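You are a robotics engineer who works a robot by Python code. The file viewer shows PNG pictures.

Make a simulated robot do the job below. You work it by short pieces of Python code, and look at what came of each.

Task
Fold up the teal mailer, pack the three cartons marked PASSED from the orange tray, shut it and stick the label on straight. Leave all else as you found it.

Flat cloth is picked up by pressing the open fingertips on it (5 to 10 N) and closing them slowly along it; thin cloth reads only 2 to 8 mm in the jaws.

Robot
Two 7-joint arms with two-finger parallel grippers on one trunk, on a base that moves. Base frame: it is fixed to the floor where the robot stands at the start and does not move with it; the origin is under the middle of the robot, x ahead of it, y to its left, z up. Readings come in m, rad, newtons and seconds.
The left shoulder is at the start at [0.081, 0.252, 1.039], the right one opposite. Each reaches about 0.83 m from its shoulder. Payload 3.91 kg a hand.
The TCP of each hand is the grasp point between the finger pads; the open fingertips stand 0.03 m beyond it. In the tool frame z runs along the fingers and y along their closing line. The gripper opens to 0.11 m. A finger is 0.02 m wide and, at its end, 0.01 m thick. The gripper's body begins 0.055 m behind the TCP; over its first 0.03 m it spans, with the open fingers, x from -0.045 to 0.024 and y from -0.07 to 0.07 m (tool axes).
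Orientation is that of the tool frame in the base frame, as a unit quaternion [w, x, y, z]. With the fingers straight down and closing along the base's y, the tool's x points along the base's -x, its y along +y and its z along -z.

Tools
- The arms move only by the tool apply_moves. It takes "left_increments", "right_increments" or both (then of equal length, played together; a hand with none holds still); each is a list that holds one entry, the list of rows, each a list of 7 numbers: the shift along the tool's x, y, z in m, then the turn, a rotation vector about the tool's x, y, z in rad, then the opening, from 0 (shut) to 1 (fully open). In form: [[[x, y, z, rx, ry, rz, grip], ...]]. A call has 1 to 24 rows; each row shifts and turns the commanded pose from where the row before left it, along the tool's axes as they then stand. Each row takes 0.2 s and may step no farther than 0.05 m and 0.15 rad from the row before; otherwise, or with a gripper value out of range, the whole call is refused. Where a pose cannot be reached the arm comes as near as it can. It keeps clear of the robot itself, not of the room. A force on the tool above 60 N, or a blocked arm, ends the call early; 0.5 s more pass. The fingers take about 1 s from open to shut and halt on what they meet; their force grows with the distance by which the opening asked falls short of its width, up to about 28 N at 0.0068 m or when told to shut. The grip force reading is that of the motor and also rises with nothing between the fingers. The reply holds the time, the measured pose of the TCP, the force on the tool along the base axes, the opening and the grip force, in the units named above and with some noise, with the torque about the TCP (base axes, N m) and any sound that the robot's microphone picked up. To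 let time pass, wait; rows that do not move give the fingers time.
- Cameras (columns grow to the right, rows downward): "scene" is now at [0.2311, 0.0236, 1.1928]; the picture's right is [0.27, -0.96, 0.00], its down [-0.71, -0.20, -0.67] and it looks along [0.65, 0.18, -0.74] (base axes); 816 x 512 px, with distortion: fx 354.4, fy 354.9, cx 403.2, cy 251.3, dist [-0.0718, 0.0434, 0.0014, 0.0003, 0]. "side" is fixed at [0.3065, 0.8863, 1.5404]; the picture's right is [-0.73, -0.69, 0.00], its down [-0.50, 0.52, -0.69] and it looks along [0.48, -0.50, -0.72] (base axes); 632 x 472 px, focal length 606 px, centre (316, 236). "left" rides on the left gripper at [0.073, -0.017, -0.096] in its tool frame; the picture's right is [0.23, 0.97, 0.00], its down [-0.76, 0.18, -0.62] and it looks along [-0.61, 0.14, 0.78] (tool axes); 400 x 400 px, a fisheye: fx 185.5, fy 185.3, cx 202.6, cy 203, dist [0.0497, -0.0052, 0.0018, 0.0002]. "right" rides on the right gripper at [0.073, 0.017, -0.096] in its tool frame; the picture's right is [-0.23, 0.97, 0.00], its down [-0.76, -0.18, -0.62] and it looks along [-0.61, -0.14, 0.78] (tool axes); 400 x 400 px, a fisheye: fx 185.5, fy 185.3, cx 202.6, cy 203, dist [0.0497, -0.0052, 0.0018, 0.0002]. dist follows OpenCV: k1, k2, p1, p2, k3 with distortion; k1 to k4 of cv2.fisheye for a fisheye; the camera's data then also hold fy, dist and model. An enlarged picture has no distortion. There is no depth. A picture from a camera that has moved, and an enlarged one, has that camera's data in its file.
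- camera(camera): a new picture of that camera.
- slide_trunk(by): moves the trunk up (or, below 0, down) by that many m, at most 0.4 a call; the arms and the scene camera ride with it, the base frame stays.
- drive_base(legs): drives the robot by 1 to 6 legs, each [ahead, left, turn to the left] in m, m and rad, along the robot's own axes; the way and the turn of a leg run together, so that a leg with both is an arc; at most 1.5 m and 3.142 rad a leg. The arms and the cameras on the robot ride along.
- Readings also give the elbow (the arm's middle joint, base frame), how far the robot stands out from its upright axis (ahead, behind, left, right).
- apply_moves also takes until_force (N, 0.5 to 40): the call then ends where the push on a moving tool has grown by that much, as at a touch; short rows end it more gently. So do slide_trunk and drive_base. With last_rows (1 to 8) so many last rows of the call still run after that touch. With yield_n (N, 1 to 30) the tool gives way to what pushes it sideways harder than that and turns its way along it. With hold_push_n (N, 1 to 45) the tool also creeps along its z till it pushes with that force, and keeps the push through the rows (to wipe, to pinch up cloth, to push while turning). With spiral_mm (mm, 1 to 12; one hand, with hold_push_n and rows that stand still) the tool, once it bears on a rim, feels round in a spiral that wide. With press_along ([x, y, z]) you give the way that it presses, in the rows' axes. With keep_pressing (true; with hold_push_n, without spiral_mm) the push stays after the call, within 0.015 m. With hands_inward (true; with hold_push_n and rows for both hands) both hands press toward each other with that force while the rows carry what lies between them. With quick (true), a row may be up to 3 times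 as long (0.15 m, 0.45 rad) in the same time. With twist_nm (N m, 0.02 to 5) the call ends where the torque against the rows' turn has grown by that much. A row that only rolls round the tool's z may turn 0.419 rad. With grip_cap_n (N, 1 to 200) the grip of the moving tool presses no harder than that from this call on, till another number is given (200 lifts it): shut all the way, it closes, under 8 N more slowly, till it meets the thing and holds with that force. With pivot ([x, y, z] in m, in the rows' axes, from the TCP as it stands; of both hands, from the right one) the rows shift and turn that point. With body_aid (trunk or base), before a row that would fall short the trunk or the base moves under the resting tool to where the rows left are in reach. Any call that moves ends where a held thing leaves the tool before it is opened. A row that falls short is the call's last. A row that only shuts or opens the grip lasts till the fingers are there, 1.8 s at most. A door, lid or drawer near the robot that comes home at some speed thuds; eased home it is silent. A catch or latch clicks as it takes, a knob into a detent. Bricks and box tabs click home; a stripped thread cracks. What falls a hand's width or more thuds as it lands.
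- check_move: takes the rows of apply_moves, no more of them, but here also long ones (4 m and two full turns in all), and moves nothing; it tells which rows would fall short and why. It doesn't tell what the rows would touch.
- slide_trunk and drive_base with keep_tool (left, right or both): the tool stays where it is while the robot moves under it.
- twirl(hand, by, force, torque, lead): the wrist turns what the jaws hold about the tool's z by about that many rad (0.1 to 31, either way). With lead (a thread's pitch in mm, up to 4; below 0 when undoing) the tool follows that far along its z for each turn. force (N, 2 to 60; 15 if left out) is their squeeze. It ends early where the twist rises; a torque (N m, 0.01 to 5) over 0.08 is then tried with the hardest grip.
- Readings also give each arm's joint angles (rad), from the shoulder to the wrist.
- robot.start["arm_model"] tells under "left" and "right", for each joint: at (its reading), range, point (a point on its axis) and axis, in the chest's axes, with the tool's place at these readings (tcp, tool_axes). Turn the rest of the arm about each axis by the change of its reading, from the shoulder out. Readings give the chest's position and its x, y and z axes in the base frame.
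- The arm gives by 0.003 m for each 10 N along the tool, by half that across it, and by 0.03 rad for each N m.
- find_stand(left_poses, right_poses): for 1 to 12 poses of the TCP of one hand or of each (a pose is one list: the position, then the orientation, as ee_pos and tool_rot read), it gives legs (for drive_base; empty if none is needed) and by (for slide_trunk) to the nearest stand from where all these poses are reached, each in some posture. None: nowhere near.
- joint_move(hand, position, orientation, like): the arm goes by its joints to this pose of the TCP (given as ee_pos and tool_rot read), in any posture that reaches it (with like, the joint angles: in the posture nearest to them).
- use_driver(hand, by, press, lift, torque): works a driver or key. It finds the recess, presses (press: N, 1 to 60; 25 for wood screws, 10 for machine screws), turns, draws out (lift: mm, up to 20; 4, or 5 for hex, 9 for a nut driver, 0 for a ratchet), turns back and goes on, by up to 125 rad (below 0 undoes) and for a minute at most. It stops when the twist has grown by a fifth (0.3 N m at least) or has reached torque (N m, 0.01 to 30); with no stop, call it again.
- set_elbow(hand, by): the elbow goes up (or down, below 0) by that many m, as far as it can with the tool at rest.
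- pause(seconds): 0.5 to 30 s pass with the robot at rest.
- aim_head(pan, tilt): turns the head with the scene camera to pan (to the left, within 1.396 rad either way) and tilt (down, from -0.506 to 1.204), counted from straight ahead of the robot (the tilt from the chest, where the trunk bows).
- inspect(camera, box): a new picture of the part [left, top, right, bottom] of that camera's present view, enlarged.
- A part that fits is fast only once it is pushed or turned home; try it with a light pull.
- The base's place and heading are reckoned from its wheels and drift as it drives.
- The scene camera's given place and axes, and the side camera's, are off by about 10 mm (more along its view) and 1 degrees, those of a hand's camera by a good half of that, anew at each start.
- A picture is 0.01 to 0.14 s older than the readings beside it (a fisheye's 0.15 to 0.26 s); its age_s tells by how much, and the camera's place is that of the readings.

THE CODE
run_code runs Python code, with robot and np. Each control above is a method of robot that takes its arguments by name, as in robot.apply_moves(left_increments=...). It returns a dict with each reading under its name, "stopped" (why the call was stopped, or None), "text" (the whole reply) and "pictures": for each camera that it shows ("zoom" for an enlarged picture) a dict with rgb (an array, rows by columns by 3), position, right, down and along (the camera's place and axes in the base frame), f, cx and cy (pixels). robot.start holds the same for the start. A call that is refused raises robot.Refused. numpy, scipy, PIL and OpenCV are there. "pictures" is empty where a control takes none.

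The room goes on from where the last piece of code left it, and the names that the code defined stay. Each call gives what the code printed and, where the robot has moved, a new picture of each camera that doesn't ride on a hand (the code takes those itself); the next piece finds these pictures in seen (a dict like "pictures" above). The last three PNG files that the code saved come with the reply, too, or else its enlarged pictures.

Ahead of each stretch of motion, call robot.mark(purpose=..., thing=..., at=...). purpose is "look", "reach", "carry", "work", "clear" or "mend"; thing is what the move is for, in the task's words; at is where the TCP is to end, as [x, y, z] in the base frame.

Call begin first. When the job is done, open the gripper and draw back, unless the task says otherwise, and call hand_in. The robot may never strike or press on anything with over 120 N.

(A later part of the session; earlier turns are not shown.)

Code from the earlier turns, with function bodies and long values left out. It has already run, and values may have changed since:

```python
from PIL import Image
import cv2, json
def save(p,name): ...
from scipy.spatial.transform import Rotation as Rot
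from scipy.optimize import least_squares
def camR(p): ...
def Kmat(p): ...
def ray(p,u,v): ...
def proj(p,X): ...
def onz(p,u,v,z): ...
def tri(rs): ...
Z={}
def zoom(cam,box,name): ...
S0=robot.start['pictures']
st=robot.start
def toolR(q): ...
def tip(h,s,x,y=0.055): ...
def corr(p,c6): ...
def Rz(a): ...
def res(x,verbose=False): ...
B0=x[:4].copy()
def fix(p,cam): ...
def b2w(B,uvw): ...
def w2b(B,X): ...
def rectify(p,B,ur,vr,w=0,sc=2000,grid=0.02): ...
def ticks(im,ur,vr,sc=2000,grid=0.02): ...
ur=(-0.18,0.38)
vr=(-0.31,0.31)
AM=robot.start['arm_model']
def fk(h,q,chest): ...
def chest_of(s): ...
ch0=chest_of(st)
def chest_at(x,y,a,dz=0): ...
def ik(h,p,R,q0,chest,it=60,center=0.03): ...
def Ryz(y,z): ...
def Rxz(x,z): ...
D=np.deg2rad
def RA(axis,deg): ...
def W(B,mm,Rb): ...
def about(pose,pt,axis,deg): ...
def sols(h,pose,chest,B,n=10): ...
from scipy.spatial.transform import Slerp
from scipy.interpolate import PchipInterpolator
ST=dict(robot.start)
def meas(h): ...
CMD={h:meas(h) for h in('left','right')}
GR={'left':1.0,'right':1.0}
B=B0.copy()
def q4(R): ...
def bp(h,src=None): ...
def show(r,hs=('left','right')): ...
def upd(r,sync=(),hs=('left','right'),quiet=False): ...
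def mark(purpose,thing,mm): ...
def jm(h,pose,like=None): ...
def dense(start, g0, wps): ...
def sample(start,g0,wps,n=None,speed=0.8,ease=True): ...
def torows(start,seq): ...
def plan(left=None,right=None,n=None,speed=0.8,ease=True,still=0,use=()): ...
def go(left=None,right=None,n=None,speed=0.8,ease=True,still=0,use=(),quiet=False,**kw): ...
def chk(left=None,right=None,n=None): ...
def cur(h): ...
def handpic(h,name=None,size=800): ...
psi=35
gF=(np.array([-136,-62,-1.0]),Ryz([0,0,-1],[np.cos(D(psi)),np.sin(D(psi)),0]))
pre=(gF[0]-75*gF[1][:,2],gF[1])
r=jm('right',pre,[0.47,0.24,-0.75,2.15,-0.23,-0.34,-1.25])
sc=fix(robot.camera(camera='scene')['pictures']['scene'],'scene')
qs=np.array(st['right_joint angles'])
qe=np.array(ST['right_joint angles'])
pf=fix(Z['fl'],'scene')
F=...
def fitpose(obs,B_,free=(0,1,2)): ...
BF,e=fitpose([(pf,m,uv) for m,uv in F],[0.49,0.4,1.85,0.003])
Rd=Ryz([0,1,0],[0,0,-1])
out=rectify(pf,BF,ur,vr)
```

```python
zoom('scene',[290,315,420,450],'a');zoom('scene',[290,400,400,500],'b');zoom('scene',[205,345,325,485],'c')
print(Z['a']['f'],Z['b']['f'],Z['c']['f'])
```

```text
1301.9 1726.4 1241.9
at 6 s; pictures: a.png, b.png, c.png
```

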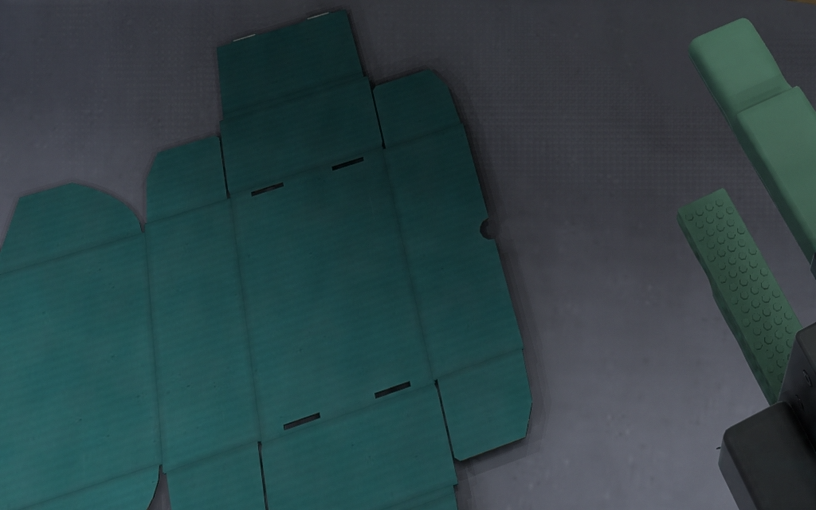

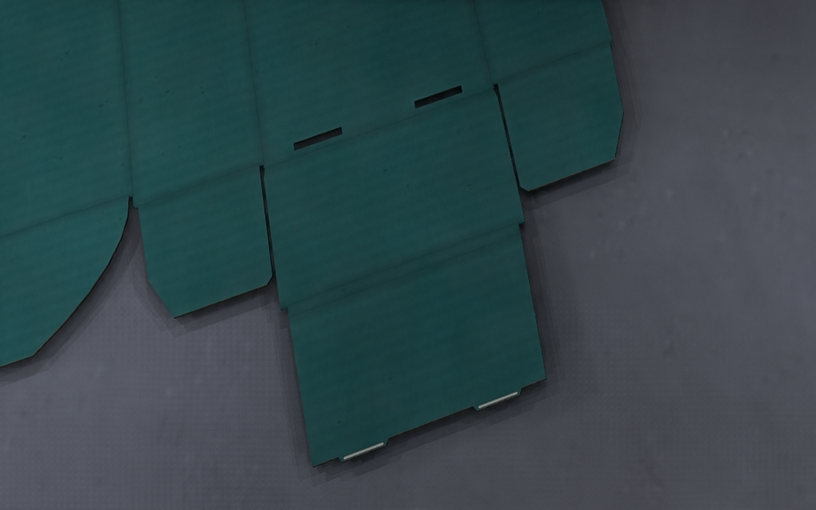

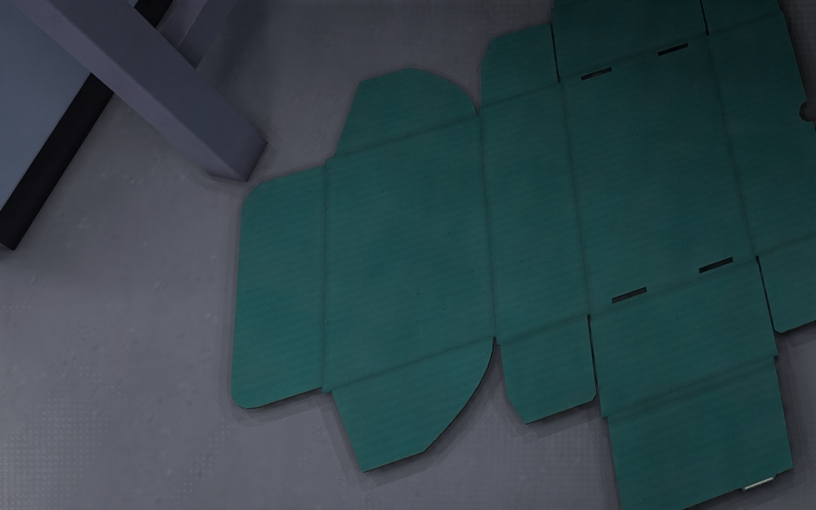

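```python
# hinged model, mm; hinge: (parent, point, axis) ; positive angle = folded towards the inside
HG={'F':('base',(-74,0),(0,1)),'K':('base',(74,0),(0,-1)),'lid':('K',(156,0),(0,-1)),'tuck':('lid',(300,0),(0,-1))}
for s,n in((1,'L'),(-1,'R')):
    HG['eF'+n]=('F',(0,s*113),(s,0));HG['eK'+n]=('K',(0,s*113),(s,0));HG['d'+n]=('lid',(0,s*105),(s,0))
    HG['o'+n]=('base',(0,s*116),(s,0));HG['s'+n]=('o'+n,(0,s*197.5),(s,0));HG['i'+n]=('s'+n,(0,s*204),(s,0))
OUT={'base':[(-74,-116),(74,-116),(74,116),(-74,116)],'F':[(-74,-113),(-155,-113),(-155,-10),(-144,0),(-155,10),(-155,113),(-74,113)],'K':[(74,-113),(156,-113),(156,113),(74,113)],'lid':[(156,-105),(300,-105),(300,105),(156,105)],'tuck':[(300,-100),(358,-100),(371,-95),(376,-82),(376,82),(371,95),(358,100),(300,100)]}
for s,n in((1,'L'),(-1,'R')):
    m=lambda L:[(a,s*b) for a,b in L]
    OUT['eF'+n]=m([(-77,113),(-77,178),(-81,182),(-137.5,182),(-150,158),(-153,113)]);OUT['eK'+n]=m([(77,113),(77,178),(81,182),(138,182),(150,158),(153,113)])
    OUT['d'+n]=m([(157,105),(160,120),(168,135),(181,149),(197,162),(218,176.3),(268,176.5),(293,105)])
    OUT['o'+n]=m([(-75,116),(-75,197.5),(75,197.5),(75,116)]);OUT['s'+n]=m([(-72,197.5),(-72,204),(72,204),(72,197.5)]);OUT['i'+n]=m([(-72,204),(-68,282.6),(68,282.6),(72,204)])
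def mpt(panel,pts,A):
    P=np.atleast_2d(np.array(pts,float));P=np.c_[P,np.zeros((len(P),3-P.shape[1]))]
    while panel!='base':
        par,pt,ax=HG[panel];o=np.array([pt[0],pt[1],-1.4]);P=(P-o)@RA([ax[0],ax[1],0],A.get(panel,0)).T+o;panel=par
    if 'pitch' in A or 'roll' in A: P=P@(RA([0,1,0],A.get('pitch',0))@RA([1,0,0],A.get('roll',0))).T
    return P
def fitmodel(obs,B_,A0,freeB,freeA,prior=None):
    def unpack(x):
        Bq=np.array(B_,float);Bq[list(freeB)]=x[:len(freeB)];A=dict(A0);A.update({k:float(v) for k,v in zip(freeA,x[len(freeB):])});return Bq,A
    def f(x):
        Bq,A=unpack(x);r=[proj(p,b2w(Bq,mpt(pn,m,A)/1000))[0]-uv for p,pn,m,uv in obs]
        return np.r_[np.concatenate(r),[(A[k]-A0.get(k,0))/(prior or 1e3) for k in freeA]]
    s=least_squares(f,np.r_[np.array(B_,float)[list(freeB)],[A0.get(k,0) for k in freeA]],x_scale=[0.002]*len(freeB)+[1]*len(freeA))
    Bq,A=unpack(s.x);sg=np.sqrt(np.diag(np.linalg.pinv(s.jac.T@s.jac)))
    print('B',Bq,{k:round(A[k],1) for k in freeA},'sd',sg.round(3),'res',s.fun[:2*len(obs)].round(0).reshape(-1,2).astype(int).tolist());return Bq,A
def overlay(p,B_,A,name,panels=None,scale=1,gain=1):
    im=np.clip(np.asarray(p['rgb'])*float(gain),0,255).astype(np.uint8)
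    if scale!=1: im=cv2.resize(im,None,fx=scale,fy=scale,interpolation=cv2.INTER_CUBIC)
    im=np.ascontiguousarray(im)
    for k in (panels or OUT):
        P=mpt(k,OUT[k],A);P=np.concatenate([np.linspace(P[i],P[(i+1)%len(P)],6) for i in range(len(P))])
        uv=(proj(p,b2w(B_,P/1000))+0.5)*scale-0.5;cv2.polylines(im,[(np.clip(uv,-5e3,5e3)*16).astype(np.int32)],True,(255,220,0),1,cv2.LINE_AA,4)
    Image.fromarray(im).save(name+'.png')
pa,pb,pc=[fix(Z[k],'scene') for k in 'abc']
obs=[(pa,'base',(-75.9,-113.5),(384,148)),(pa,'base',(75.9,-113.5),(229,196)),(pa,'base',(39,-109.3),(267.5,189.5)),(pa,'base',(-39,-109.3),(347.5,163.5)),(pa,'base',(39,109.3),(302,421.5)),(pa,'base',(-39,109.3),(392.5,389.5)),(pa,'base',(-75.9,113.5),(437,381)),(pa,'base',(75.9,113.5),(260,443)),
(pa,'F',(-155,-113),(464,124)),(pa,'F',(-155,113),(524,349)),(pa,'F',(-144,0),(480,229)),(pa,'eFL',(-137.5,182),(526,439)),(pa,'eFR',(-137.5,-182),(429,69)),(pa,'iR',(-68,-282.6),(346,11)),(pa,'iR',(68,-282.6),(218,48)),(pa,'lid',(157,-105.5),(143,231)),(pa,'lid',(157,105.5),(161,465)),
(pb,'iL',(68,282.6),(313,465)),(pb,'iL',(-68,282.6),(546,379)),(pb,'oL',(-75,197.5),(524,221)),(pb,'oL',(75,197.5),(281,307)),(pb,'base',(39,109.3),(317.5,139)),(pb,'base',(-39,109.3),(438.5,97)),(pb,'F',(-155,113),(611,42)),(pb,'eFL',(-137.5,182),(615,160)),
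(pc,'lid',(300,105),(323,391)),(pc,'lid',(300,-105),(326,160)),(pc,'dL',(268,176.5),(365,471)),(pc,'dL',(218,176.3),(425,451)),(pc,'dR',(268,-176.5),(359,82))]
BF,AF=fitmodel(obs,BF,{},(0,1,2,3),['pitch','roll','F','K','oL','oR'],prior=10)
BF2,AF2=fitmodel(obs,BF,{},(0,1,2,3),['pitch','F','K'],prior=10)
for pn,m in [('F',(-155,0)),('base',(-74,0)),('base',(74,0)),('lid',(300,0)),('iL',(0,283)),('iR',(0,-283))]: print(pn,m,b2w(BF,mpt(pn,m,AF)/1000),b2w(BF2,mpt(pn,m,AF2)/1000))
```

```text
B [0.5964 0.3875 2.1441 0.0082] {'pitch': 2.0, 'roll': 1.4, 'F': 2.3, 'K': 1.5, 'oL': 1.5, 'oR': -0.4} sd [0.    0.    0.001 0.001 0.442 0.196 1.165 0.663 0.553 0.581] res [[0, 0], [0, 1], [0, -1], [0, 0], [0, 0], [0, 1], [-1, 0], [0, -2], [-2, -1], [0, -1], [0, 3], [0, -2], [1, 0], [0, 0], [0, 0], [0, -1], [0, -1], [0, 1], [0, -1], [0, 0], [0, 1], [1, 0], [0, 1], [1, 0], [0, 0], [1, 1], [0, -1], [-2, 2], [1, 0], [1, 0]]
B [0.5982 0.3897 2.1434 0.0023] {'pitch': 1.8, 'F': 2.3, 'K': 1.5} sd [0.    0.    0.001 0.001 0.479 1.209 0.7  ] res [[-1, 0], [-1, 0], [-1, -2], [-1, 0], [1, 0], [0, 1], [-2, 0], [0, -2], [-3, -2], [-1, 1], [-1, 4], [-1, -1], [0, -1], [-2, -3], [-2, -3], [-1, -2], [1, -1], [3, 1], [0, 1], [0, 2], [2, 2], [1, 0], [-1, 1], [0, 1], [-2, 1], [3, 0], [0, -3], [1, 1], [3, -1], [0, -2]]
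F (-155, 0) [[0.6804 0.2576 0.0167]] [[0.682  0.2597 0.0104]]
base (-74, 0) [[0.6365 0.3253 0.0107]] [[0.6383 0.3275 0.0047]]
base (74, 0) [[0.5563 0.4496 0.0057]] [[ 0.5581  0.4519 -0.    ]]
lid (300, 0) [[0.4339 0.6395 0.0039]] [[ 0.4357  0.6418 -0.0011]]
iL (0, 283) [[0.3587 0.2344 0.0193]] [[0.3603 0.2364 0.0023]]
iR (0, -283) [[0.8342 0.5407 0.0004]] [[0.836  0.543  0.0023]]
at 6 s; pictures: none, as the robot has not moved
```

```python
r=upd(robot.pause(seconds=1.0))
zoom('scene',[205,310,420,500],'a');overlay(fix(Z['a'],'scene'),BF,AF,'b',gain=1.8)
```

```text
t 7.0 stopped: None
  left uvw [-116.1  240.7  228.3] z [ 0.  0. -1.] y [0.09 1.   0.  ] F [-0.7   0.06 -0.3 ] M [-0.013 -0.039 -0.01 ] w 0.11 gf 0.1 q [ 0.1   2.15  0.66  1.84  2.08 -1.52  0.58]
  right uvw [-197. -106.   -0.] z [ 0.82  0.57 -0.  ] y [-0. -0. -1.] F [-0.67 -0.75 -0.1 ] M [0.   0.   0.03] w 0.1102 gf 0.2 q [ 1.44  0.55 -1.81  2.16 -0.92 -1.05  0.13]
at 7 s; pictures: scene, side, a.png, b.png
```

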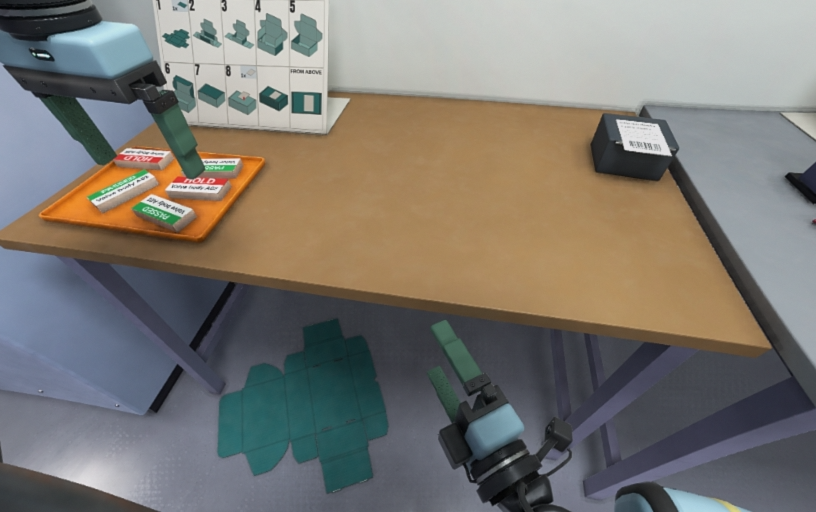

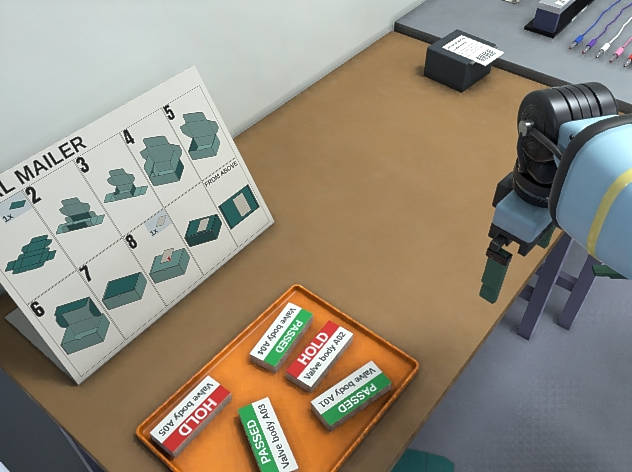

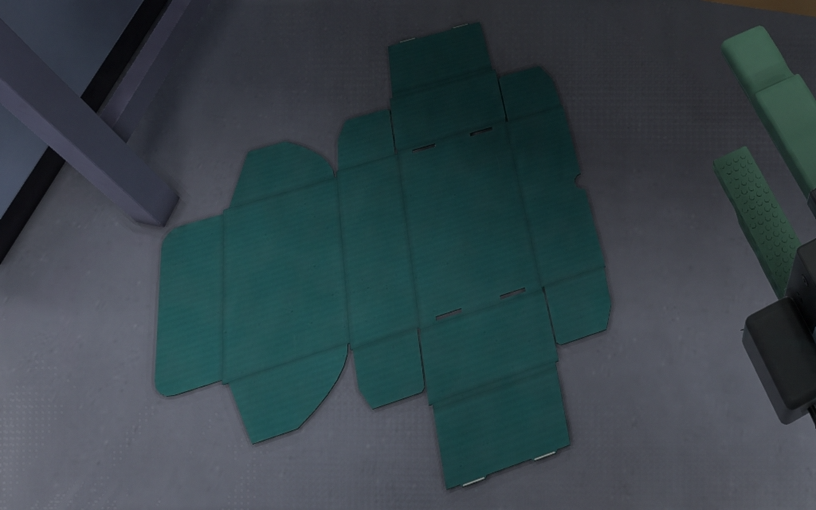

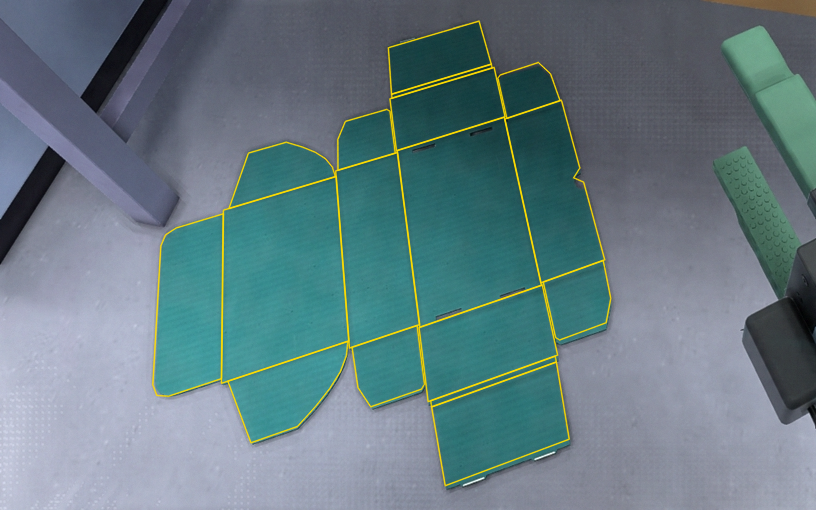

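```python
import time
pf=fix(Z['a'],'scene')
F=[((68,282.6),(446,489)),((-68,282.6),(571,445)),((-144,0),(574,181)),((39,109.3),(449,314)),((-39,109.3),(512,293.5)),((39,-109.3),(424,147.5)),((-39,-109.3),(481,131)),((268,176.5),(253,443)),((218,176.3),(299,429)),((157,105.5),(349,344)),((157,-105.5),(336,177)),((68,-282.6),(389,46)),((-68,-282.6),(480,23)),((300,105),(222,383))]
BF,e=fitpose([(pf,m,uv) for m,uv in F],[0.598,0.39,2.14,0.003]);print(BF,abs(e).max())
L0=fix(Z['left'],'left');R0=fix(S0['right'],'right')
for u,v in [(235,30),(268,30),(318,35),(350,37)]: print('foot',onz(L0,u/2,v/2,0.02))
for u,v in [(328,55),(367,52),(418,36),(458,30)]: print('footR',onz(R0,u/2,v/2,0.02))
t0=time.time()
for y in (-0.45,-0.3,-0.15,0.0,0.1):
    row=[]
    for x_ in (0.15,0.25,0.32,0.39,0.46,0.53):
        r_=robot.find_stand(right_poses=[[x_,y,0.03]+q4(Rz(np.pi/2)@Rd)])
        row.append((r_.get('legs'),r_.get('by')))
    print(y,[('ok',b) if l==[] else (l[0] if l else None,) for l,b in row])
print(time.time()-t0)
```

```text
[0.5953 0.3861 2.1393 0.003 ] 1.9278583239861575
foot [ 0.1069 -0.1603  0.02  ]
foot [ 0.1062 -0.0663  0.02  ]
foot [0.1119 0.0703 0.02  ]
foot [0.1075 0.1532 0.02  ]
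footR [ 0.0915 -0.1644  0.02  ]
footR [ 0.1124 -0.0726  0.02  ]
footR [0.1007 0.0545 0.02  ]
footR [0.1022 0.1516 0.02  ]
-0.45 [([0.0, -0.15, 0.0],), ([0.075, -0.15, 0.0],), ([0.15, -0.15, 0.0],), ([0.15, -0.15, 0.0],), ([0.15, -0.15, 0.0],), ([0.15, -0.225, 0.0],)]
-0.3 [('ok', -0.3), ([0.075, 0.0, 0.0],), ([0.075, 0.0, 0.0],), ([0.15, 0.0, 0.0],), ([0.15, -0.075, 0.0],), ([0.15, -0.075, 0.0],)]
-0.15 [([0.0, 0.15, 0.0],), ([0.075, 0.15, 0.0],), ([0.0, 0.0, 0.262],), ([0.15, 0.15, 0.0],), ([0.15, 0.075, 0.0],), ([0.15, 0.075, 0.0],)]
0.0 [([0.0, 0.3, 0.0],), ([0.075, 0.3, 0.0],), ([0.15, 0.3, 0.0],), ([0.15, 0.3, 0.0],), ([0.15, 0.225, 0.0],), ([0.15, 0.0, 0.0],)]
0.1 [([-0.075, 0.375, 0.0],), ([0.0, 0.375, 0.0],), ([0.075, 0.375, 0.0],), ([0.075, 0.3, 0.0],), ([0.15, 0.3, 0.0],), ([0.15, 0.075, 0.0],)]
6.440847396850586
at 7 s; pictures: scene, side
```

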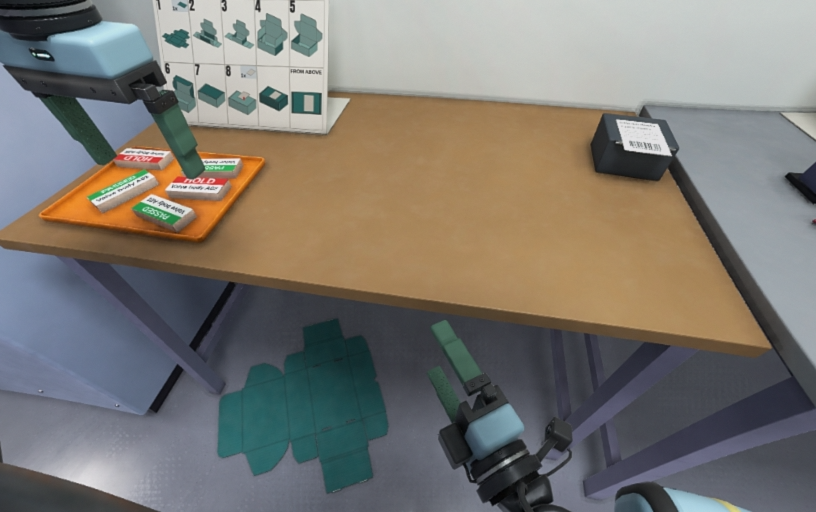

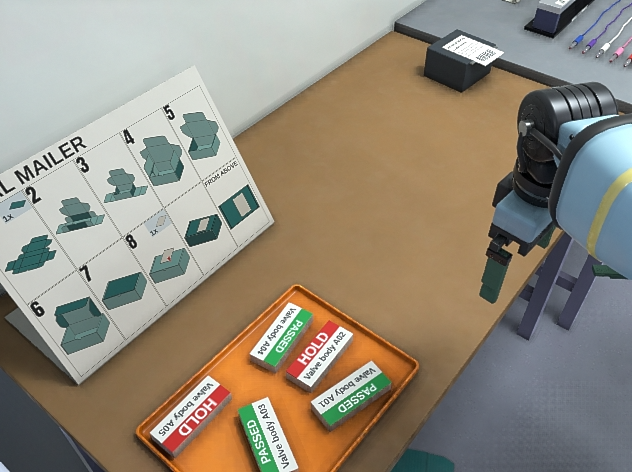

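```python
def okstand(h,p,R):
    r_=robot.find_stand(**{h+'_poses':[[float(a) for a in p]+q4(R)]});return r_.get('legs')==[],r_.get('by')
for y in (0.2,0.27,0.35):
  for x_ in (0.0,0.1,0.2,0.3,0.4):
    lo,hi=-0.15,0.35
    if not okstand('left',[x_,y,hi],Rd)[0]: print(y,x_,'none');continue
    for i in range(6):
        m=(lo+hi)/2
        if okstand('left',[x_,y,m],Rd)[0]: hi=m
        else: lo=m
    print(y,x_,round(hi,3),okstand('left',[x_,y,hi],Rd)[1])
```

```text
0.2 0.0 none
0.2 0.1 none
0.2 0.2 0.241 -0.1
0.2 0.3 0.053 -0.3
0.2 0.4 0.1 -0.3
0.27 0.0 0.131 -0.3
0.27 0.1 0.131 -0.2
0.27 0.2 0.131 -0.2
0.27 0.3 -0.033 -0.3
0.27 0.4 0.092 -0.3
0.35 0.0 0.1 -0.3
0.35 0.1 -0.041 -0.3
0.35 0.2 -0.048 -0.3
0.35 0.3 0.061 -0.3
0.35 0.4 0.108 -0.3
at 7 s; pictures: scene, side
```

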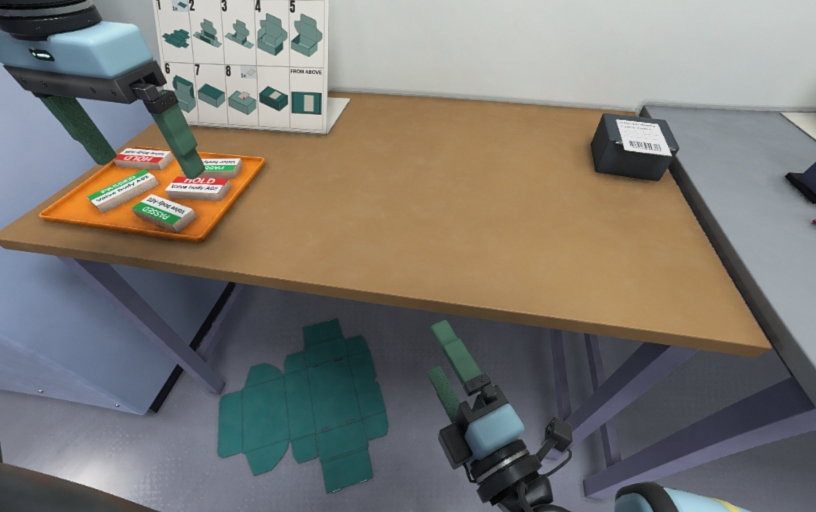

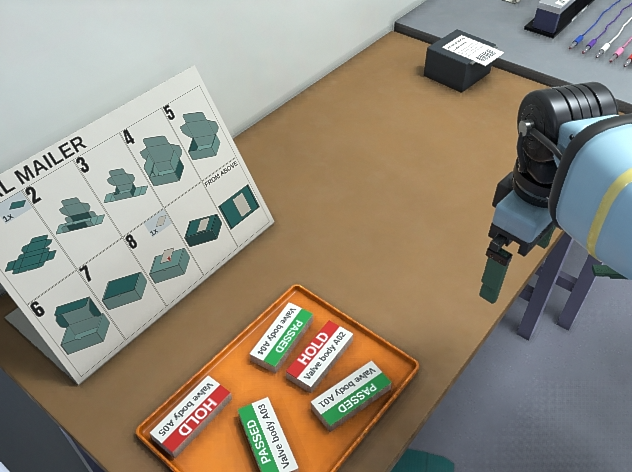

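```python
for u,v in [(650,42),(700,80),(592,205),(700,238),(790,285)]: print(onz(L0,u/2,v/2,0.0))
def legto(x,y,a):
    b=ST['robot x, y, heading'];d=Rz(-b[2])[:2,:2]@(np.array([x,y])-b[:2]);t=a-b[2]
    if abs(t)>1e-3:
        M=np.array([[np.sin(t),-(1-np.cos(t))],[1-np.cos(t),np.sin(t)]])/t;d=np.linalg.solve(M,d)
    return [float(d[0]),float(d[1]),float(t)]
print(legto(-0.04,0.355,0.384))
```

```text
[-0.18    0.9383  0.    ]
[-0.1645  1.1425  0.    ]
[0.3746 0.9313 0.    ]
[0.3091 1.3799 0.    ]
[0.2555 2.0004 0.    ]
[0.022702866060524636, 0.35658194202317534, 0.385]
at 7 s; pictures: none, as the robot has not moved
```

```python
p=robot.camera(camera='left')['pictures']['left']
Image.fromarray(np.asarray(p['rgb']).astype(np.uint8)[0:160,240:400]).resize((800,800),Image.LANCZOS).save('a.png')
try:
    zoom('left',[290,0,400,110],'b')
except Exception as ex: print(ex)
for xy in [(-0.3,0.6),(-0.3,0.9),(-0.1,0.9),(0.1,0.9),(-0.1,1.2)]: print(xy,proj(L0,[xy[0],xy[1],0])[0].round(),proj(L0,[xy[0],xy[1],0.7])[0].round())
```

```text
(-0.3, 0.6) [277. -22.] [ 365. -107.]
(-0.3, 0.9) [324.   1.] [438. -35.]
(-0.1, 0.9) [316.  29.] [430.  11.]
(0.1, 0.9) [307.  59.] [416.  65.]
(-0.1, 1.2) [354.  53.] [463.  67.]
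at 7 s; pictures: a.png, b.png
```

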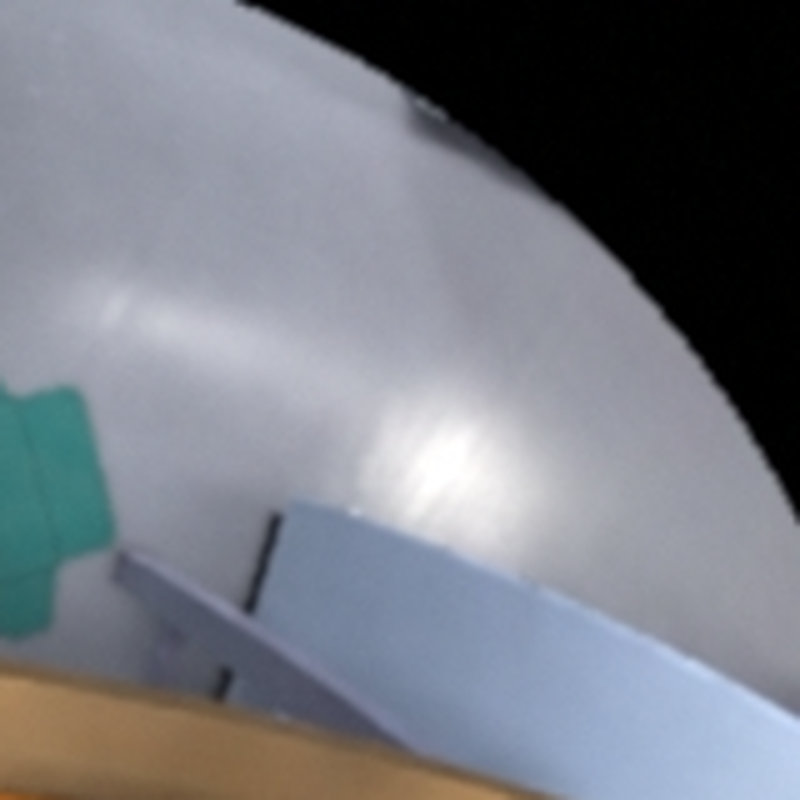

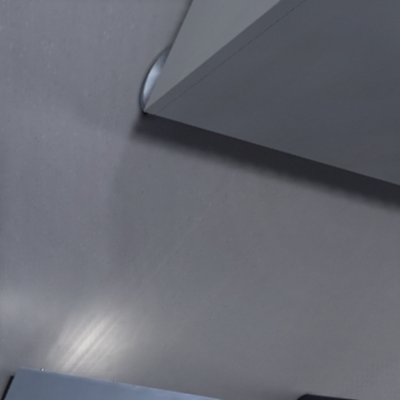

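```python
print(onz(fix(Z['b'],'left'),145,113,0))
B=BF.copy()
mark('mend','teal mailer on the floor',[322,65,30])
r=upd(robot.drive_base(legs=[legto(-0.04,0.355,0.384)]),('left','right'))
print(r['robot x, y, heading'],r['stands out'],r['left_ee_pos'],r['right_ee_pos'])
r=upd(robot.aim_head(pan=0.0,tilt=1.15),quiet=True)
def rob(p,R=None):
    b=ST['robot x, y, heading'];X=Rz(b[2])@np.array(p,float)+[b[0],b[1],0]
    return (w2b(B,X)*1000,Rz(b[2]-B[2])@R)
Ld=rob([0.36,0.28,0.52],Rz(0.18)@Rd);Rdn=rob([0.34,-0.28,0.52],Rz(np.pi/2+0.18)@Rd)
Rmid=rob([0.36,-0.14,0.66],Rz(0.18)@Rxz([0,-1,0],[0.6,0.2,-0.75]))
chk(left=[Ld]);chk(right=[Rmid,Rdn])
```

```text
[-0.1734  0.9307  0.    ]
t 10.8 stopped: None
  left uvw [ 610.8   32.6 1007.8] z [-0. -0. -1.] y [ 0.98 -0.18 -0.  ] F [ 0.39 -0.13  0.4 ] M [-0.031  0.008  0.   ] w 0.11 gf 0.1 q [ 0.1   2.15  0.66  1.84  2.08 -1.52  0.58]
  right uvw [272.3 144.7 776.7] z [ 0.5  -0.87 -0.  ] y [ 0.  0. -1.] F [ 0.34 -0.58 -0.2 ] M [-0.025  0.016  0.03 ] w 0.1102 gf 0.1 q [ 1.44  0.55 -1.81  2.16 -0.92 -1.05  0.13]
[-0.0509, 0.3563, 0.39] [0.518, 0.316, 0.6, 0.469] [0.239, 0.8832, 1.0108] [0.3268, 0.5376, 0.7797]
every row is in reach
every row is in reach
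at 12 s; pictures: scene, side
```

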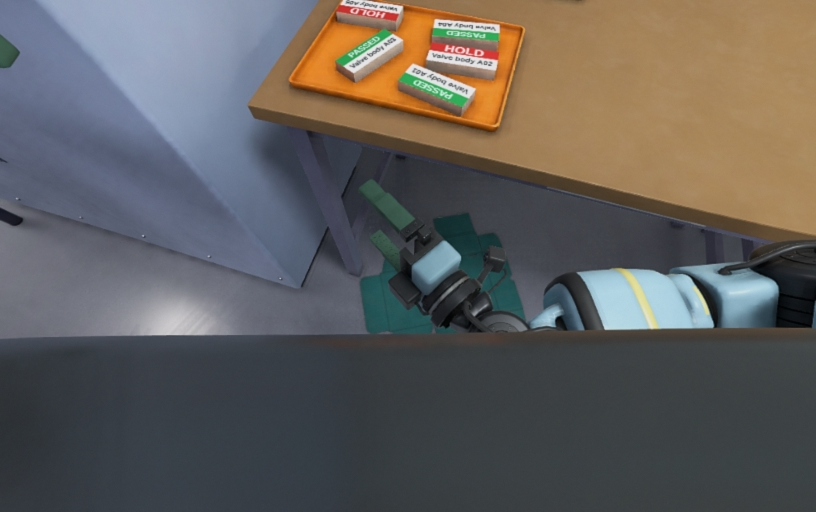

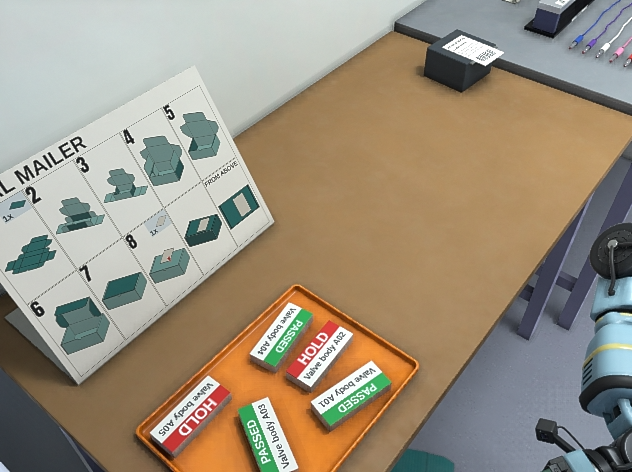

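```python
mark('mend','teal mailer on the floor',Ld[0])
r=go(left=[Ld+(1.0,)],right=[Rmid+(0.6,),Rdn+(0.0,)],speed=0.85)
def inrob(X):
    b=ST['robot x, y, heading'];return Rz(-b[2])@(np.array(X,float)-[b[0],b[1],0])
print(inrob(r['left_elbow']),inrob(r['right_elbow']),r['stands out'])
```

```text
rows 17 t 15.9 stopped: None
  left uvw [533.1 158.6 518.8] z [-0.  0. -1.] y [ 1.  0. -0.] F [-0.28  0.3  -0.4 ] M [ 0.028 -0.03   0.03 ] w 0.11 gf 0.0 q [-1.17  2.45  0.61  1.87  0.88 -0.66  1.79]
  right uvw [-12.6 274.2 516.6] z [ 0.01 -0.   -1.  ] y [-0.  1. -0.] F [ 0.03 -0.14  0.1 ] M [0.016 0.025 0.   ] w 0.0 gf 21.8 q [ 1.61  0.93 -2.03  1.92  0.81 -0.92 -0.41]
  >> left joints allow a turn about the tool's z of: [4.887, -1.222] | right joints allow a turn about the tool's z of: [4.887, -2.967]
[0.3427 0.451  0.9679] [ 0.2668 -0.4991  0.9128] [0.424, 0.316, 0.531, 0.58]
at 16 s; pictures: scene, side
```

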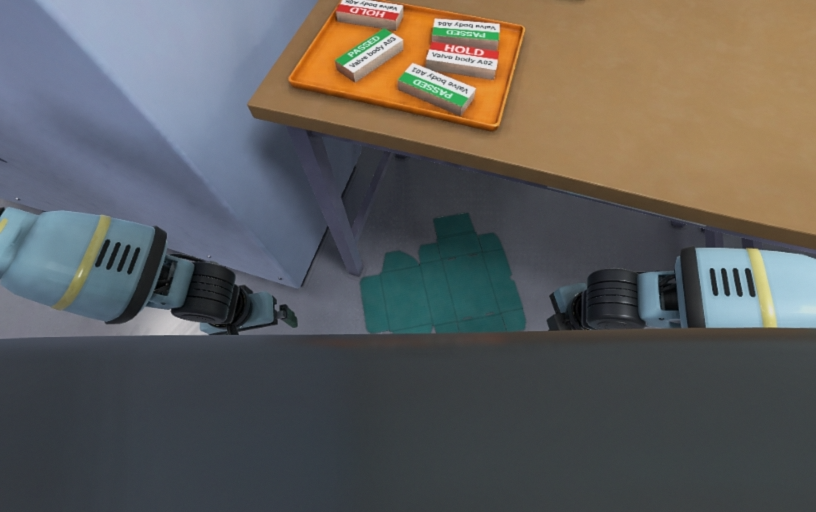

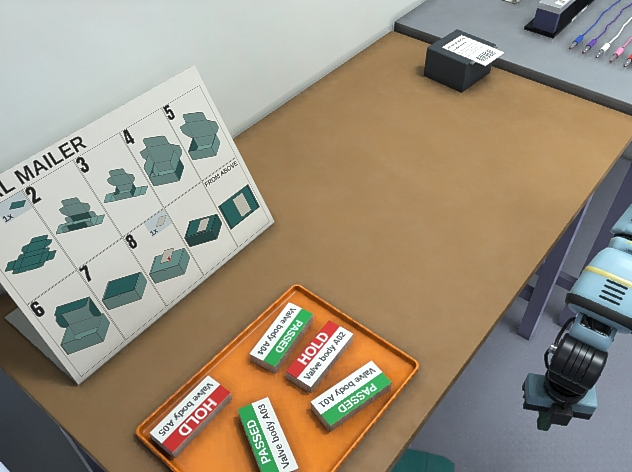

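```python
def family(h,p,R,q0,chest,j=2,vals=()):
    # self-motion: hold joint j at given values
    rg=np.array(AM[h]['range']);out=[];q=np.array(q0,float)
    for v in vals:
        q=q.copy();q[j]=v
        for k in range(60):
            pp,RR,pts,axs=fk(h,q,chest);e=np.r_[p-pp,0.3*Rot.from_matrix(R@RR.T).as_rotvec()]
            J=np.vstack([np.cross(axs,pp-pts).T,0.3*axs.T]);J[:,j]=0
            dq=J.T@np.linalg.solve(J@J.T+1e-4*np.eye(6),e);dq*=min(1,0.3/max(abs(dq).max(),1e-9));q=np.clip(q+dq,rg[:,0],rg[:,1])
        if np.linalg.norm(e)<0.003: out.append(q.copy())
    return out
HANDPTS=np.array([[x,y,z] for x,y,z in [(0,0.065,0.03),(0,-0.065,0.03),(-0.045,0.07,-0.055),(-0.045,-0.07,-0.055),(0.024,0.07,-0.055),(0.024,-0.07,-0.055),(0.095,0,-0.096),(0,0,-0.19)]])
def sweep(h,qa,qb,chest):
    H=[];E=[]
    for t in np.linspace(0,1,21):
        p,R,pts,_=fk(h,np.array(qa)+(np.array(qb)-qa)*t,chest);H.append(p+HANDPTS@R.T);E.append(pts[3])
    return np.concatenate(H),np.array(E)
chR=chest_at(0,0,0)
ql=np.array(ST['left_joint angles'])
for tgt in ([0.34,0.28,0.50],[0.30,0.30,0.40]):
  for q0 in ([1.3,0.7,-1.7,1.87,0.8,-0.9,1.3],):
    for q in family('left',np.array(tgt),Rz(0.3)@Rd,q0,chR,2,[-2.4,-2.0,-1.6,-1.2,-0.8,-0.4]):
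        H,E=sweep('left',ql,q,chR);print(tgt,q.round(2),'hand',H.min(0).round(2),H.max(0).round(2),'elbow',E.min(0).round(2),E.max(0).round(2))
chk(left=[rob([0.33,0.28,0.27],Rz(0.18)@Rd)])
```

```text
[0.34, 0.28, 0.5] [ 1.84  0.76 -2.4   1.83  0.84 -0.71  1.83] hand [0.13 0.2  0.44] [0.44 0.68 0.81] elbow [0.09 0.45 0.89] [0.33 0.58 1.09]
[0.34, 0.28, 0.5] [ 1.56  0.9  -2.    1.83  0.82 -0.89  1.59] hand [0.15 0.2  0.45] [0.45 0.68 0.81] elbow [0.09 0.45 0.89] [0.33 0.58 1.09]
[0.34, 0.28, 0.5] [ 1.26  0.94 -1.6   1.83  0.78 -1.04  1.42] hand [0.17 0.2  0.46] [0.45 0.68 0.81] elbow [0.08 0.45 0.87] [0.33 0.58 1.08]
[0.34, 0.28, 0.5] [ 0.96  0.91 -1.2   1.83  0.72 -1.17  1.26] hand [0.18 0.2  0.46] [0.45 0.68 0.8 ] elbow [0.08 0.45 0.83] [0.33 0.58 1.07]
[0.34, 0.28, 0.5] [ 0.68  0.79 -0.8   1.83  0.61 -1.32  1.06] hand [0.18 0.2  0.46] [0.45 0.68 0.79] elbow [0.05 0.45 0.79] [0.33 0.58 1.06]
[0.34, 0.28, 0.5] [ 0.46  0.53 -0.4   1.83  0.43 -1.48  0.77] hand [0.17 0.2  0.45] [0.45 0.69 0.79] elbow [0.01 0.41 0.74] [0.33 0.58 1.04]
[0.3, 0.3, 0.4] [ 1.57  0.66 -2.4   1.53  0.66 -0.53  1.94] hand [0.07 0.2  0.36] [0.44 0.71 0.79] elbow [0.07 0.44 0.84] [0.33 0.58 1.08]
[0.3, 0.3, 0.4] [ 1.34  0.79 -2.    1.53  0.69 -0.68  1.62] hand [0.1  0.2  0.37] [0.44 0.72 0.79] elbow [0.08 0.45 0.84] [0.33 0.58 1.08]
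[0.3, 0.3, 0.4] [ 1.07  0.83 -1.6   1.53  0.67 -0.81  1.39] hand [0.12 0.2  0.37] [0.45 0.72 0.79] elbow [0.07 0.45 0.82] [0.33 0.58 1.07]
[0.3, 0.3, 0.4] [ 0.81  0.8  -1.2   1.53  0.61 -0.93  1.18] hand [0.14 0.2  0.37] [0.45 0.72 0.78] elbow [0.06 0.45 0.79] [0.33 0.58 1.06]
[0.3, 0.3, 0.4] [ 0.57  0.69 -0.8   1.53  0.52 -1.05  0.95] hand [0.14 0.2  0.37] [0.45 0.72 0.78] elbow [0.03 0.44 0.77] [0.33 0.58 1.05]
[0.3, 0.3, 0.4] [ 0.39  0.47 -0.4   1.53  0.36 -1.17  0.66] hand [0.13 0.2  0.37] [0.45 0.73 0.78] elbow [-0.01  0.39  0.74] [0.33 0.58 1.04]
left hand would fall short: row 2, 3, 4, 5, 6, 7, 8, 9 (row 2: joint 1, 2 at its end (1 is at the shoulder); short by 0.031 m and 0.0 rad; another posture of the arm reaches the last pose; with body_aid the robot looks for a place from which the rows are in reach)
at 16 s; pictures: scene, side
```

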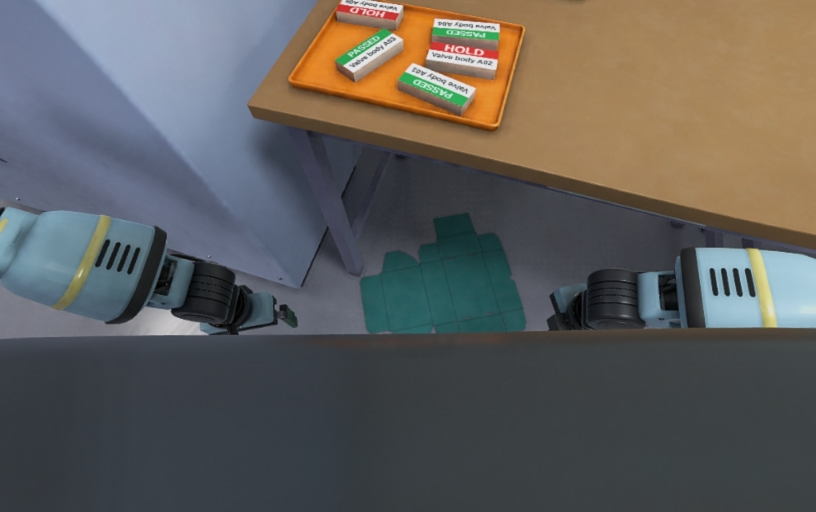

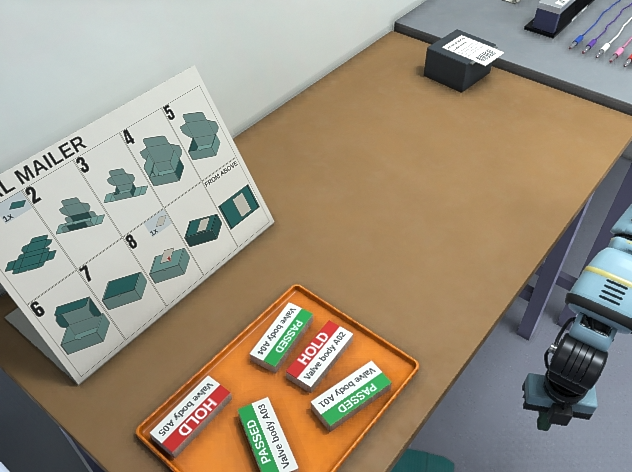

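```python
mark('mend','teal mailer on the floor',[322,65,30])
r=upd(robot.drive_base(legs=[legto(-0.10,0.15,0.05)]),('left','right'),quiet=True)
print(r['robot x, y, heading'],r['stopped'])
def devi(h,qa,qb,chest):
    P=np.array([fk(h,np.array(qa)+(np.array(qb)-qa)*t,chest)[0] for t in np.linspace(0,1,21)]);a,b=P[0],P[-1];t=np.clip((P-a)@(b-a)/((b-a)@(b-a)),0,1)
    return np.linalg.norm(P-a-t[:,None]*(b-a),axis=1).max()
for tgt in ([0.30,0.36,0.48],[0.28,0.45,0.50],[0.25,0.52,0.50]):
    for q in family('left',np.array(tgt),Rz(0.3)@Rd,[1.3,0.7,-1.7,1.87,0.8,-0.9,1.3],chR,2,[-1.8,-1.2,-0.6]):
        H,E=sweep('left',ql,q,chR);print(tgt,q.round(2),round(devi('left',ql,q,chR),3),'hand',H.min(0).round(2),H.max(0).round(2))
```

```text
[-0.0991, 0.1538, 0.047] None
[0.3, 0.36, 0.48] [ 1.31  1.1  -1.8   1.8   0.77 -0.79  1.39] 0.323 hand [0.15 0.2  0.45] [0.45 0.7  0.81]
[0.3, 0.36, 0.48] [ 0.85  1.08 -1.2   1.8   0.75 -0.95  1.17] 0.301 hand [0.17 0.2  0.45] [0.44 0.69 0.8 ]
[0.3, 0.36, 0.48] [ 0.44  0.9  -0.6   1.8   0.66 -1.15  0.9 ] 0.285 hand [0.17 0.2  0.45] [0.44 0.68 0.79]
[0.28, 0.45, 0.5] [ 1.31  1.3  -1.8   1.77  0.92 -0.65  1.13] 0.257 hand [0.15 0.2  0.47] [0.45 0.72 0.83]
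[0.28, 0.45, 0.5] [ 0.81  1.29 -1.2   1.77  0.91 -0.77  1.  ] 0.227 hand [0.17 0.2  0.47] [0.45 0.7  0.81]
[0.28, 0.45, 0.5] [ 0.36  1.17 -0.6   1.77  0.87 -0.93  0.82] 0.198 hand [0.18 0.2  0.47] [0.45 0.67 0.8 ]
[0.25, 0.52, 0.5] [ 1.25  1.4  -1.8   1.67  1.1  -0.5   0.87] 0.227 hand [0.13 0.2  0.47] [0.45 0.74 0.84]
[0.25, 0.52, 0.5] [ 0.73  1.39 -1.2   1.67  1.09 -0.59  0.79] 0.195 hand [0.15 0.2  0.47] [0.45 0.72 0.81]
[0.25, 0.52, 0.5] [ 0.25  1.31 -0.6   1.67  1.06 -0.71  0.67] 0.165 hand [0.16 0.2  0.47] [0.44 0.69 0.79]
at 18 s; pictures: scene, side
```

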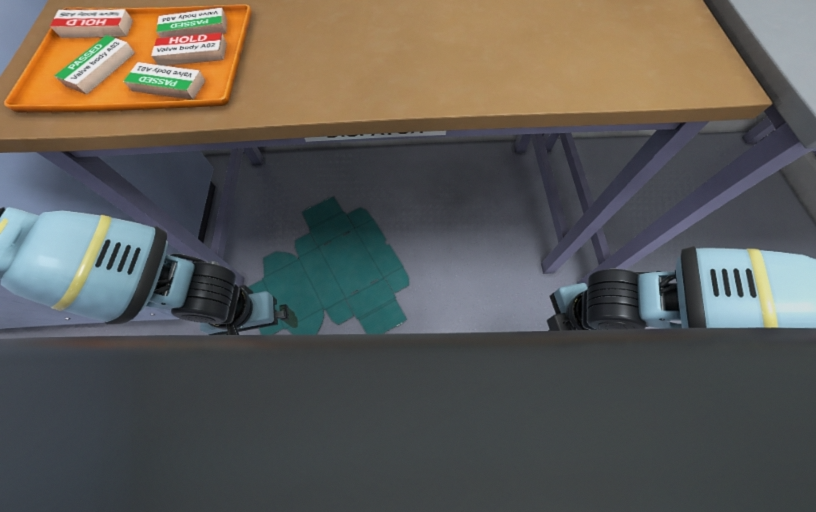

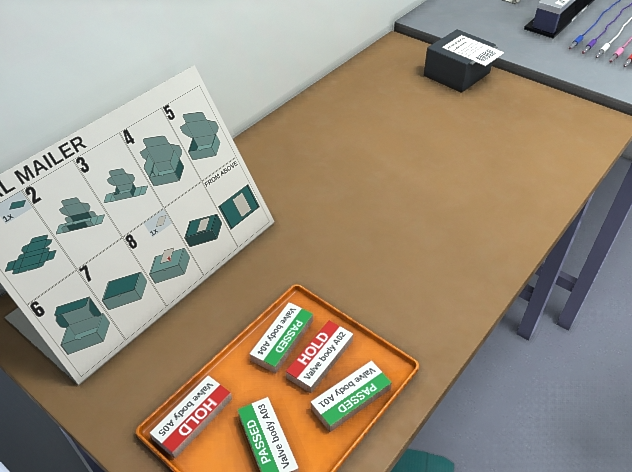

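```python
for tgt in ([0.28,0.33,0.44],[0.26,0.45,0.44],[0.24,0.54,0.45]):
    q=family('left',np.array(tgt),Rz(0.3)@Rd,[1.3,0.7,-1.7,1.87,0.8,-0.9,1.3],chR,2,[-1.0])[0]
    try:
        pose=rob(tgt,Rz(0.3)@Rd);mark('mend','teal mailer on the floor',pose[0])
        r=jm('left',pose,q);print(tgt,q.round(2),inrob(r['left_elbow']));break
    except robot.Refused as ex: print(tgt,'refused',ex)
```

```text
t 22.8 stopped: None
  left uvw [324.5 304.4 438.1] z [-0.  0. -1.] y [ 0.97 -0.22 -0.  ] F [0.46 0.54 0.5 ] M [-0.005 -0.008 -0.02 ] w 0.11 gf 0.1 q [ 0.59  0.91 -0.95  1.73  0.58 -1.01  1.12]
[0.28, 0.33, 0.44] [ 0.64  0.92 -1.    1.72  0.61 -0.99  1.13] [0.0965 0.4992 0.8156]
at 23 s; pictures: scene, side
```

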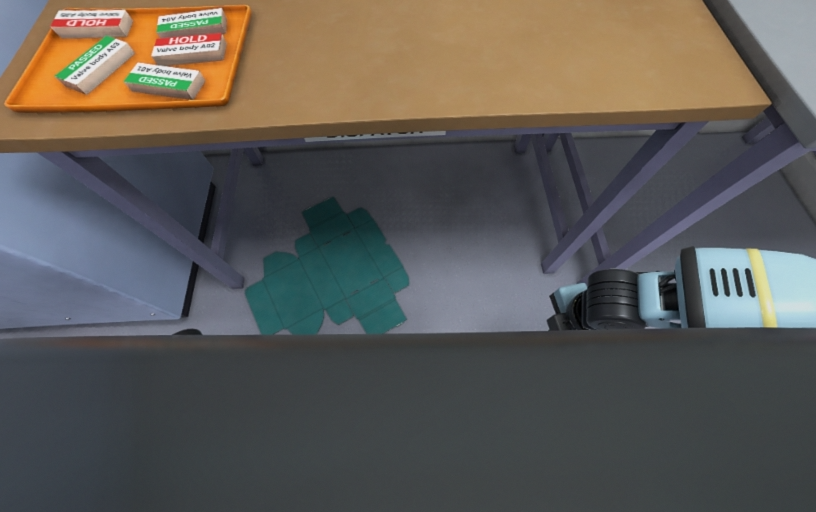

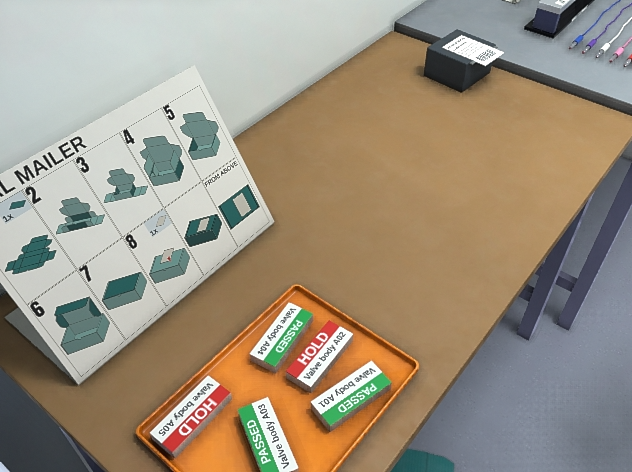

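```python
mark('mend','teal mailer on the floor',bp('left')[0]-[0,0,300])
r=upd(robot.slide_trunk(by=-0.3),('left','right'))
print(r['text'])
print('shoulders',[inrob(fk(h,ST[h+'_joint angles'],chest_of(ST))[2][1]) for h in('left','right')])
for xl in (0.33,0.40,0.46):
  for yl in (0.08,0.16):
    print(xl,yl);chk(left=[rob([xl,0.25,0.13],Rz(0.3)@Rd),rob([xl,yl,0.1],Rz(0.3)@Rd),rob([xl,yl,0.028],Rz(0.3)@Rd)],right=[rob([xl,-0.25,0.15],Rz(np.pi/2+0.18)@Rd),rob([xl,-yl-0.03,0.1],Rz(np.pi/2+0.18)@Rd),rob([xl,-yl-0.03,0.028],Rz(np.pi/2+0.18)@Rd)])
```

```text
t 27.0 stopped: None
  left uvw [324.5 303.3 137.2] z [ 0.  0. -1.] y [ 0.97 -0.22  0.  ] F [ 0.44  0.31 -0.1 ] M [-0.018  0.047  0.02 ] w 0.11 gf 0.1 q [ 0.38  0.76 -0.51  1.83  0.39 -1.06  0.94]
  right uvw [-233.2  556.7  218.5] z [ 0. -0. -1.] y [ 0.34  0.94 -0.  ] F [-0.4   0.85  0.2 ] M [-0.008  0.005  0.   ] w 0.0 gf 22.3 q [ 1.14  1.04 -1.34  2.07  0.56 -1.14 -0.56]
t: 27.0
left_ee_pos: [0.165, 0.4962, 0.1402]
left_tool_rot: [-0.001, -0.171, 0.985, 0.0]
left_force: [-0.5, 0.2, -0.1]
left_moment: [-0.03, -0.04, 0.02]
left_gripper_width: 0.11
left_finger_force: 0.1
left_joint angles: [0.38, 0.764, -0.513, 1.833, 0.391, -1.056, 0.937]
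left_elbow: [-0.0499, 0.6275, 0.5051]
right_ee_pos: [0.2517, -0.1102, 0.2215]
right_tool_rot: [-0.002, 0.781, -0.624, 0.0]
right_force: [-0.5, -0.8, 0.2]
right_moment: [0.0, -0.01, 0.0]
right_gripper_width: 0.0
right_finger_force: 22.3
right_joint angles: [1.141, 1.045, -1.344, 2.07, 0.559, -1.14, -0.557]
right_elbow: [0.1488, -0.3588, 0.5599]
trunk travel left (down, up): [0.0, 0.514]
robot x, y, heading: [-0.0993, 0.1534, 0.047]
stands out: [0.474, 0.308, 0.553, 0.596]
chest position: [0.0447, 0.1614, 0.7574]
chest axes: [[0.6738, 0.0332, -0.7381], [-0.0492, 0.9988, 0.0], [0.7372, 0.0363, 0.6747]]
head pan, tilt: [0.0, 1.148]
shoulders [array([0.1571, 0.2533, 0.7426]), array([ 0.1583, -0.2507,  0.7426])]
0.33 0.08
every row is in reach
0.33 0.16
every row is in reach
0.4 0.08
every row is in reach
0.4 0.16
every row is in reach
0.46 0.08
every row is in reach
0.46 0.16
every row is in reach
at 27 s; pictures: scene, side
```

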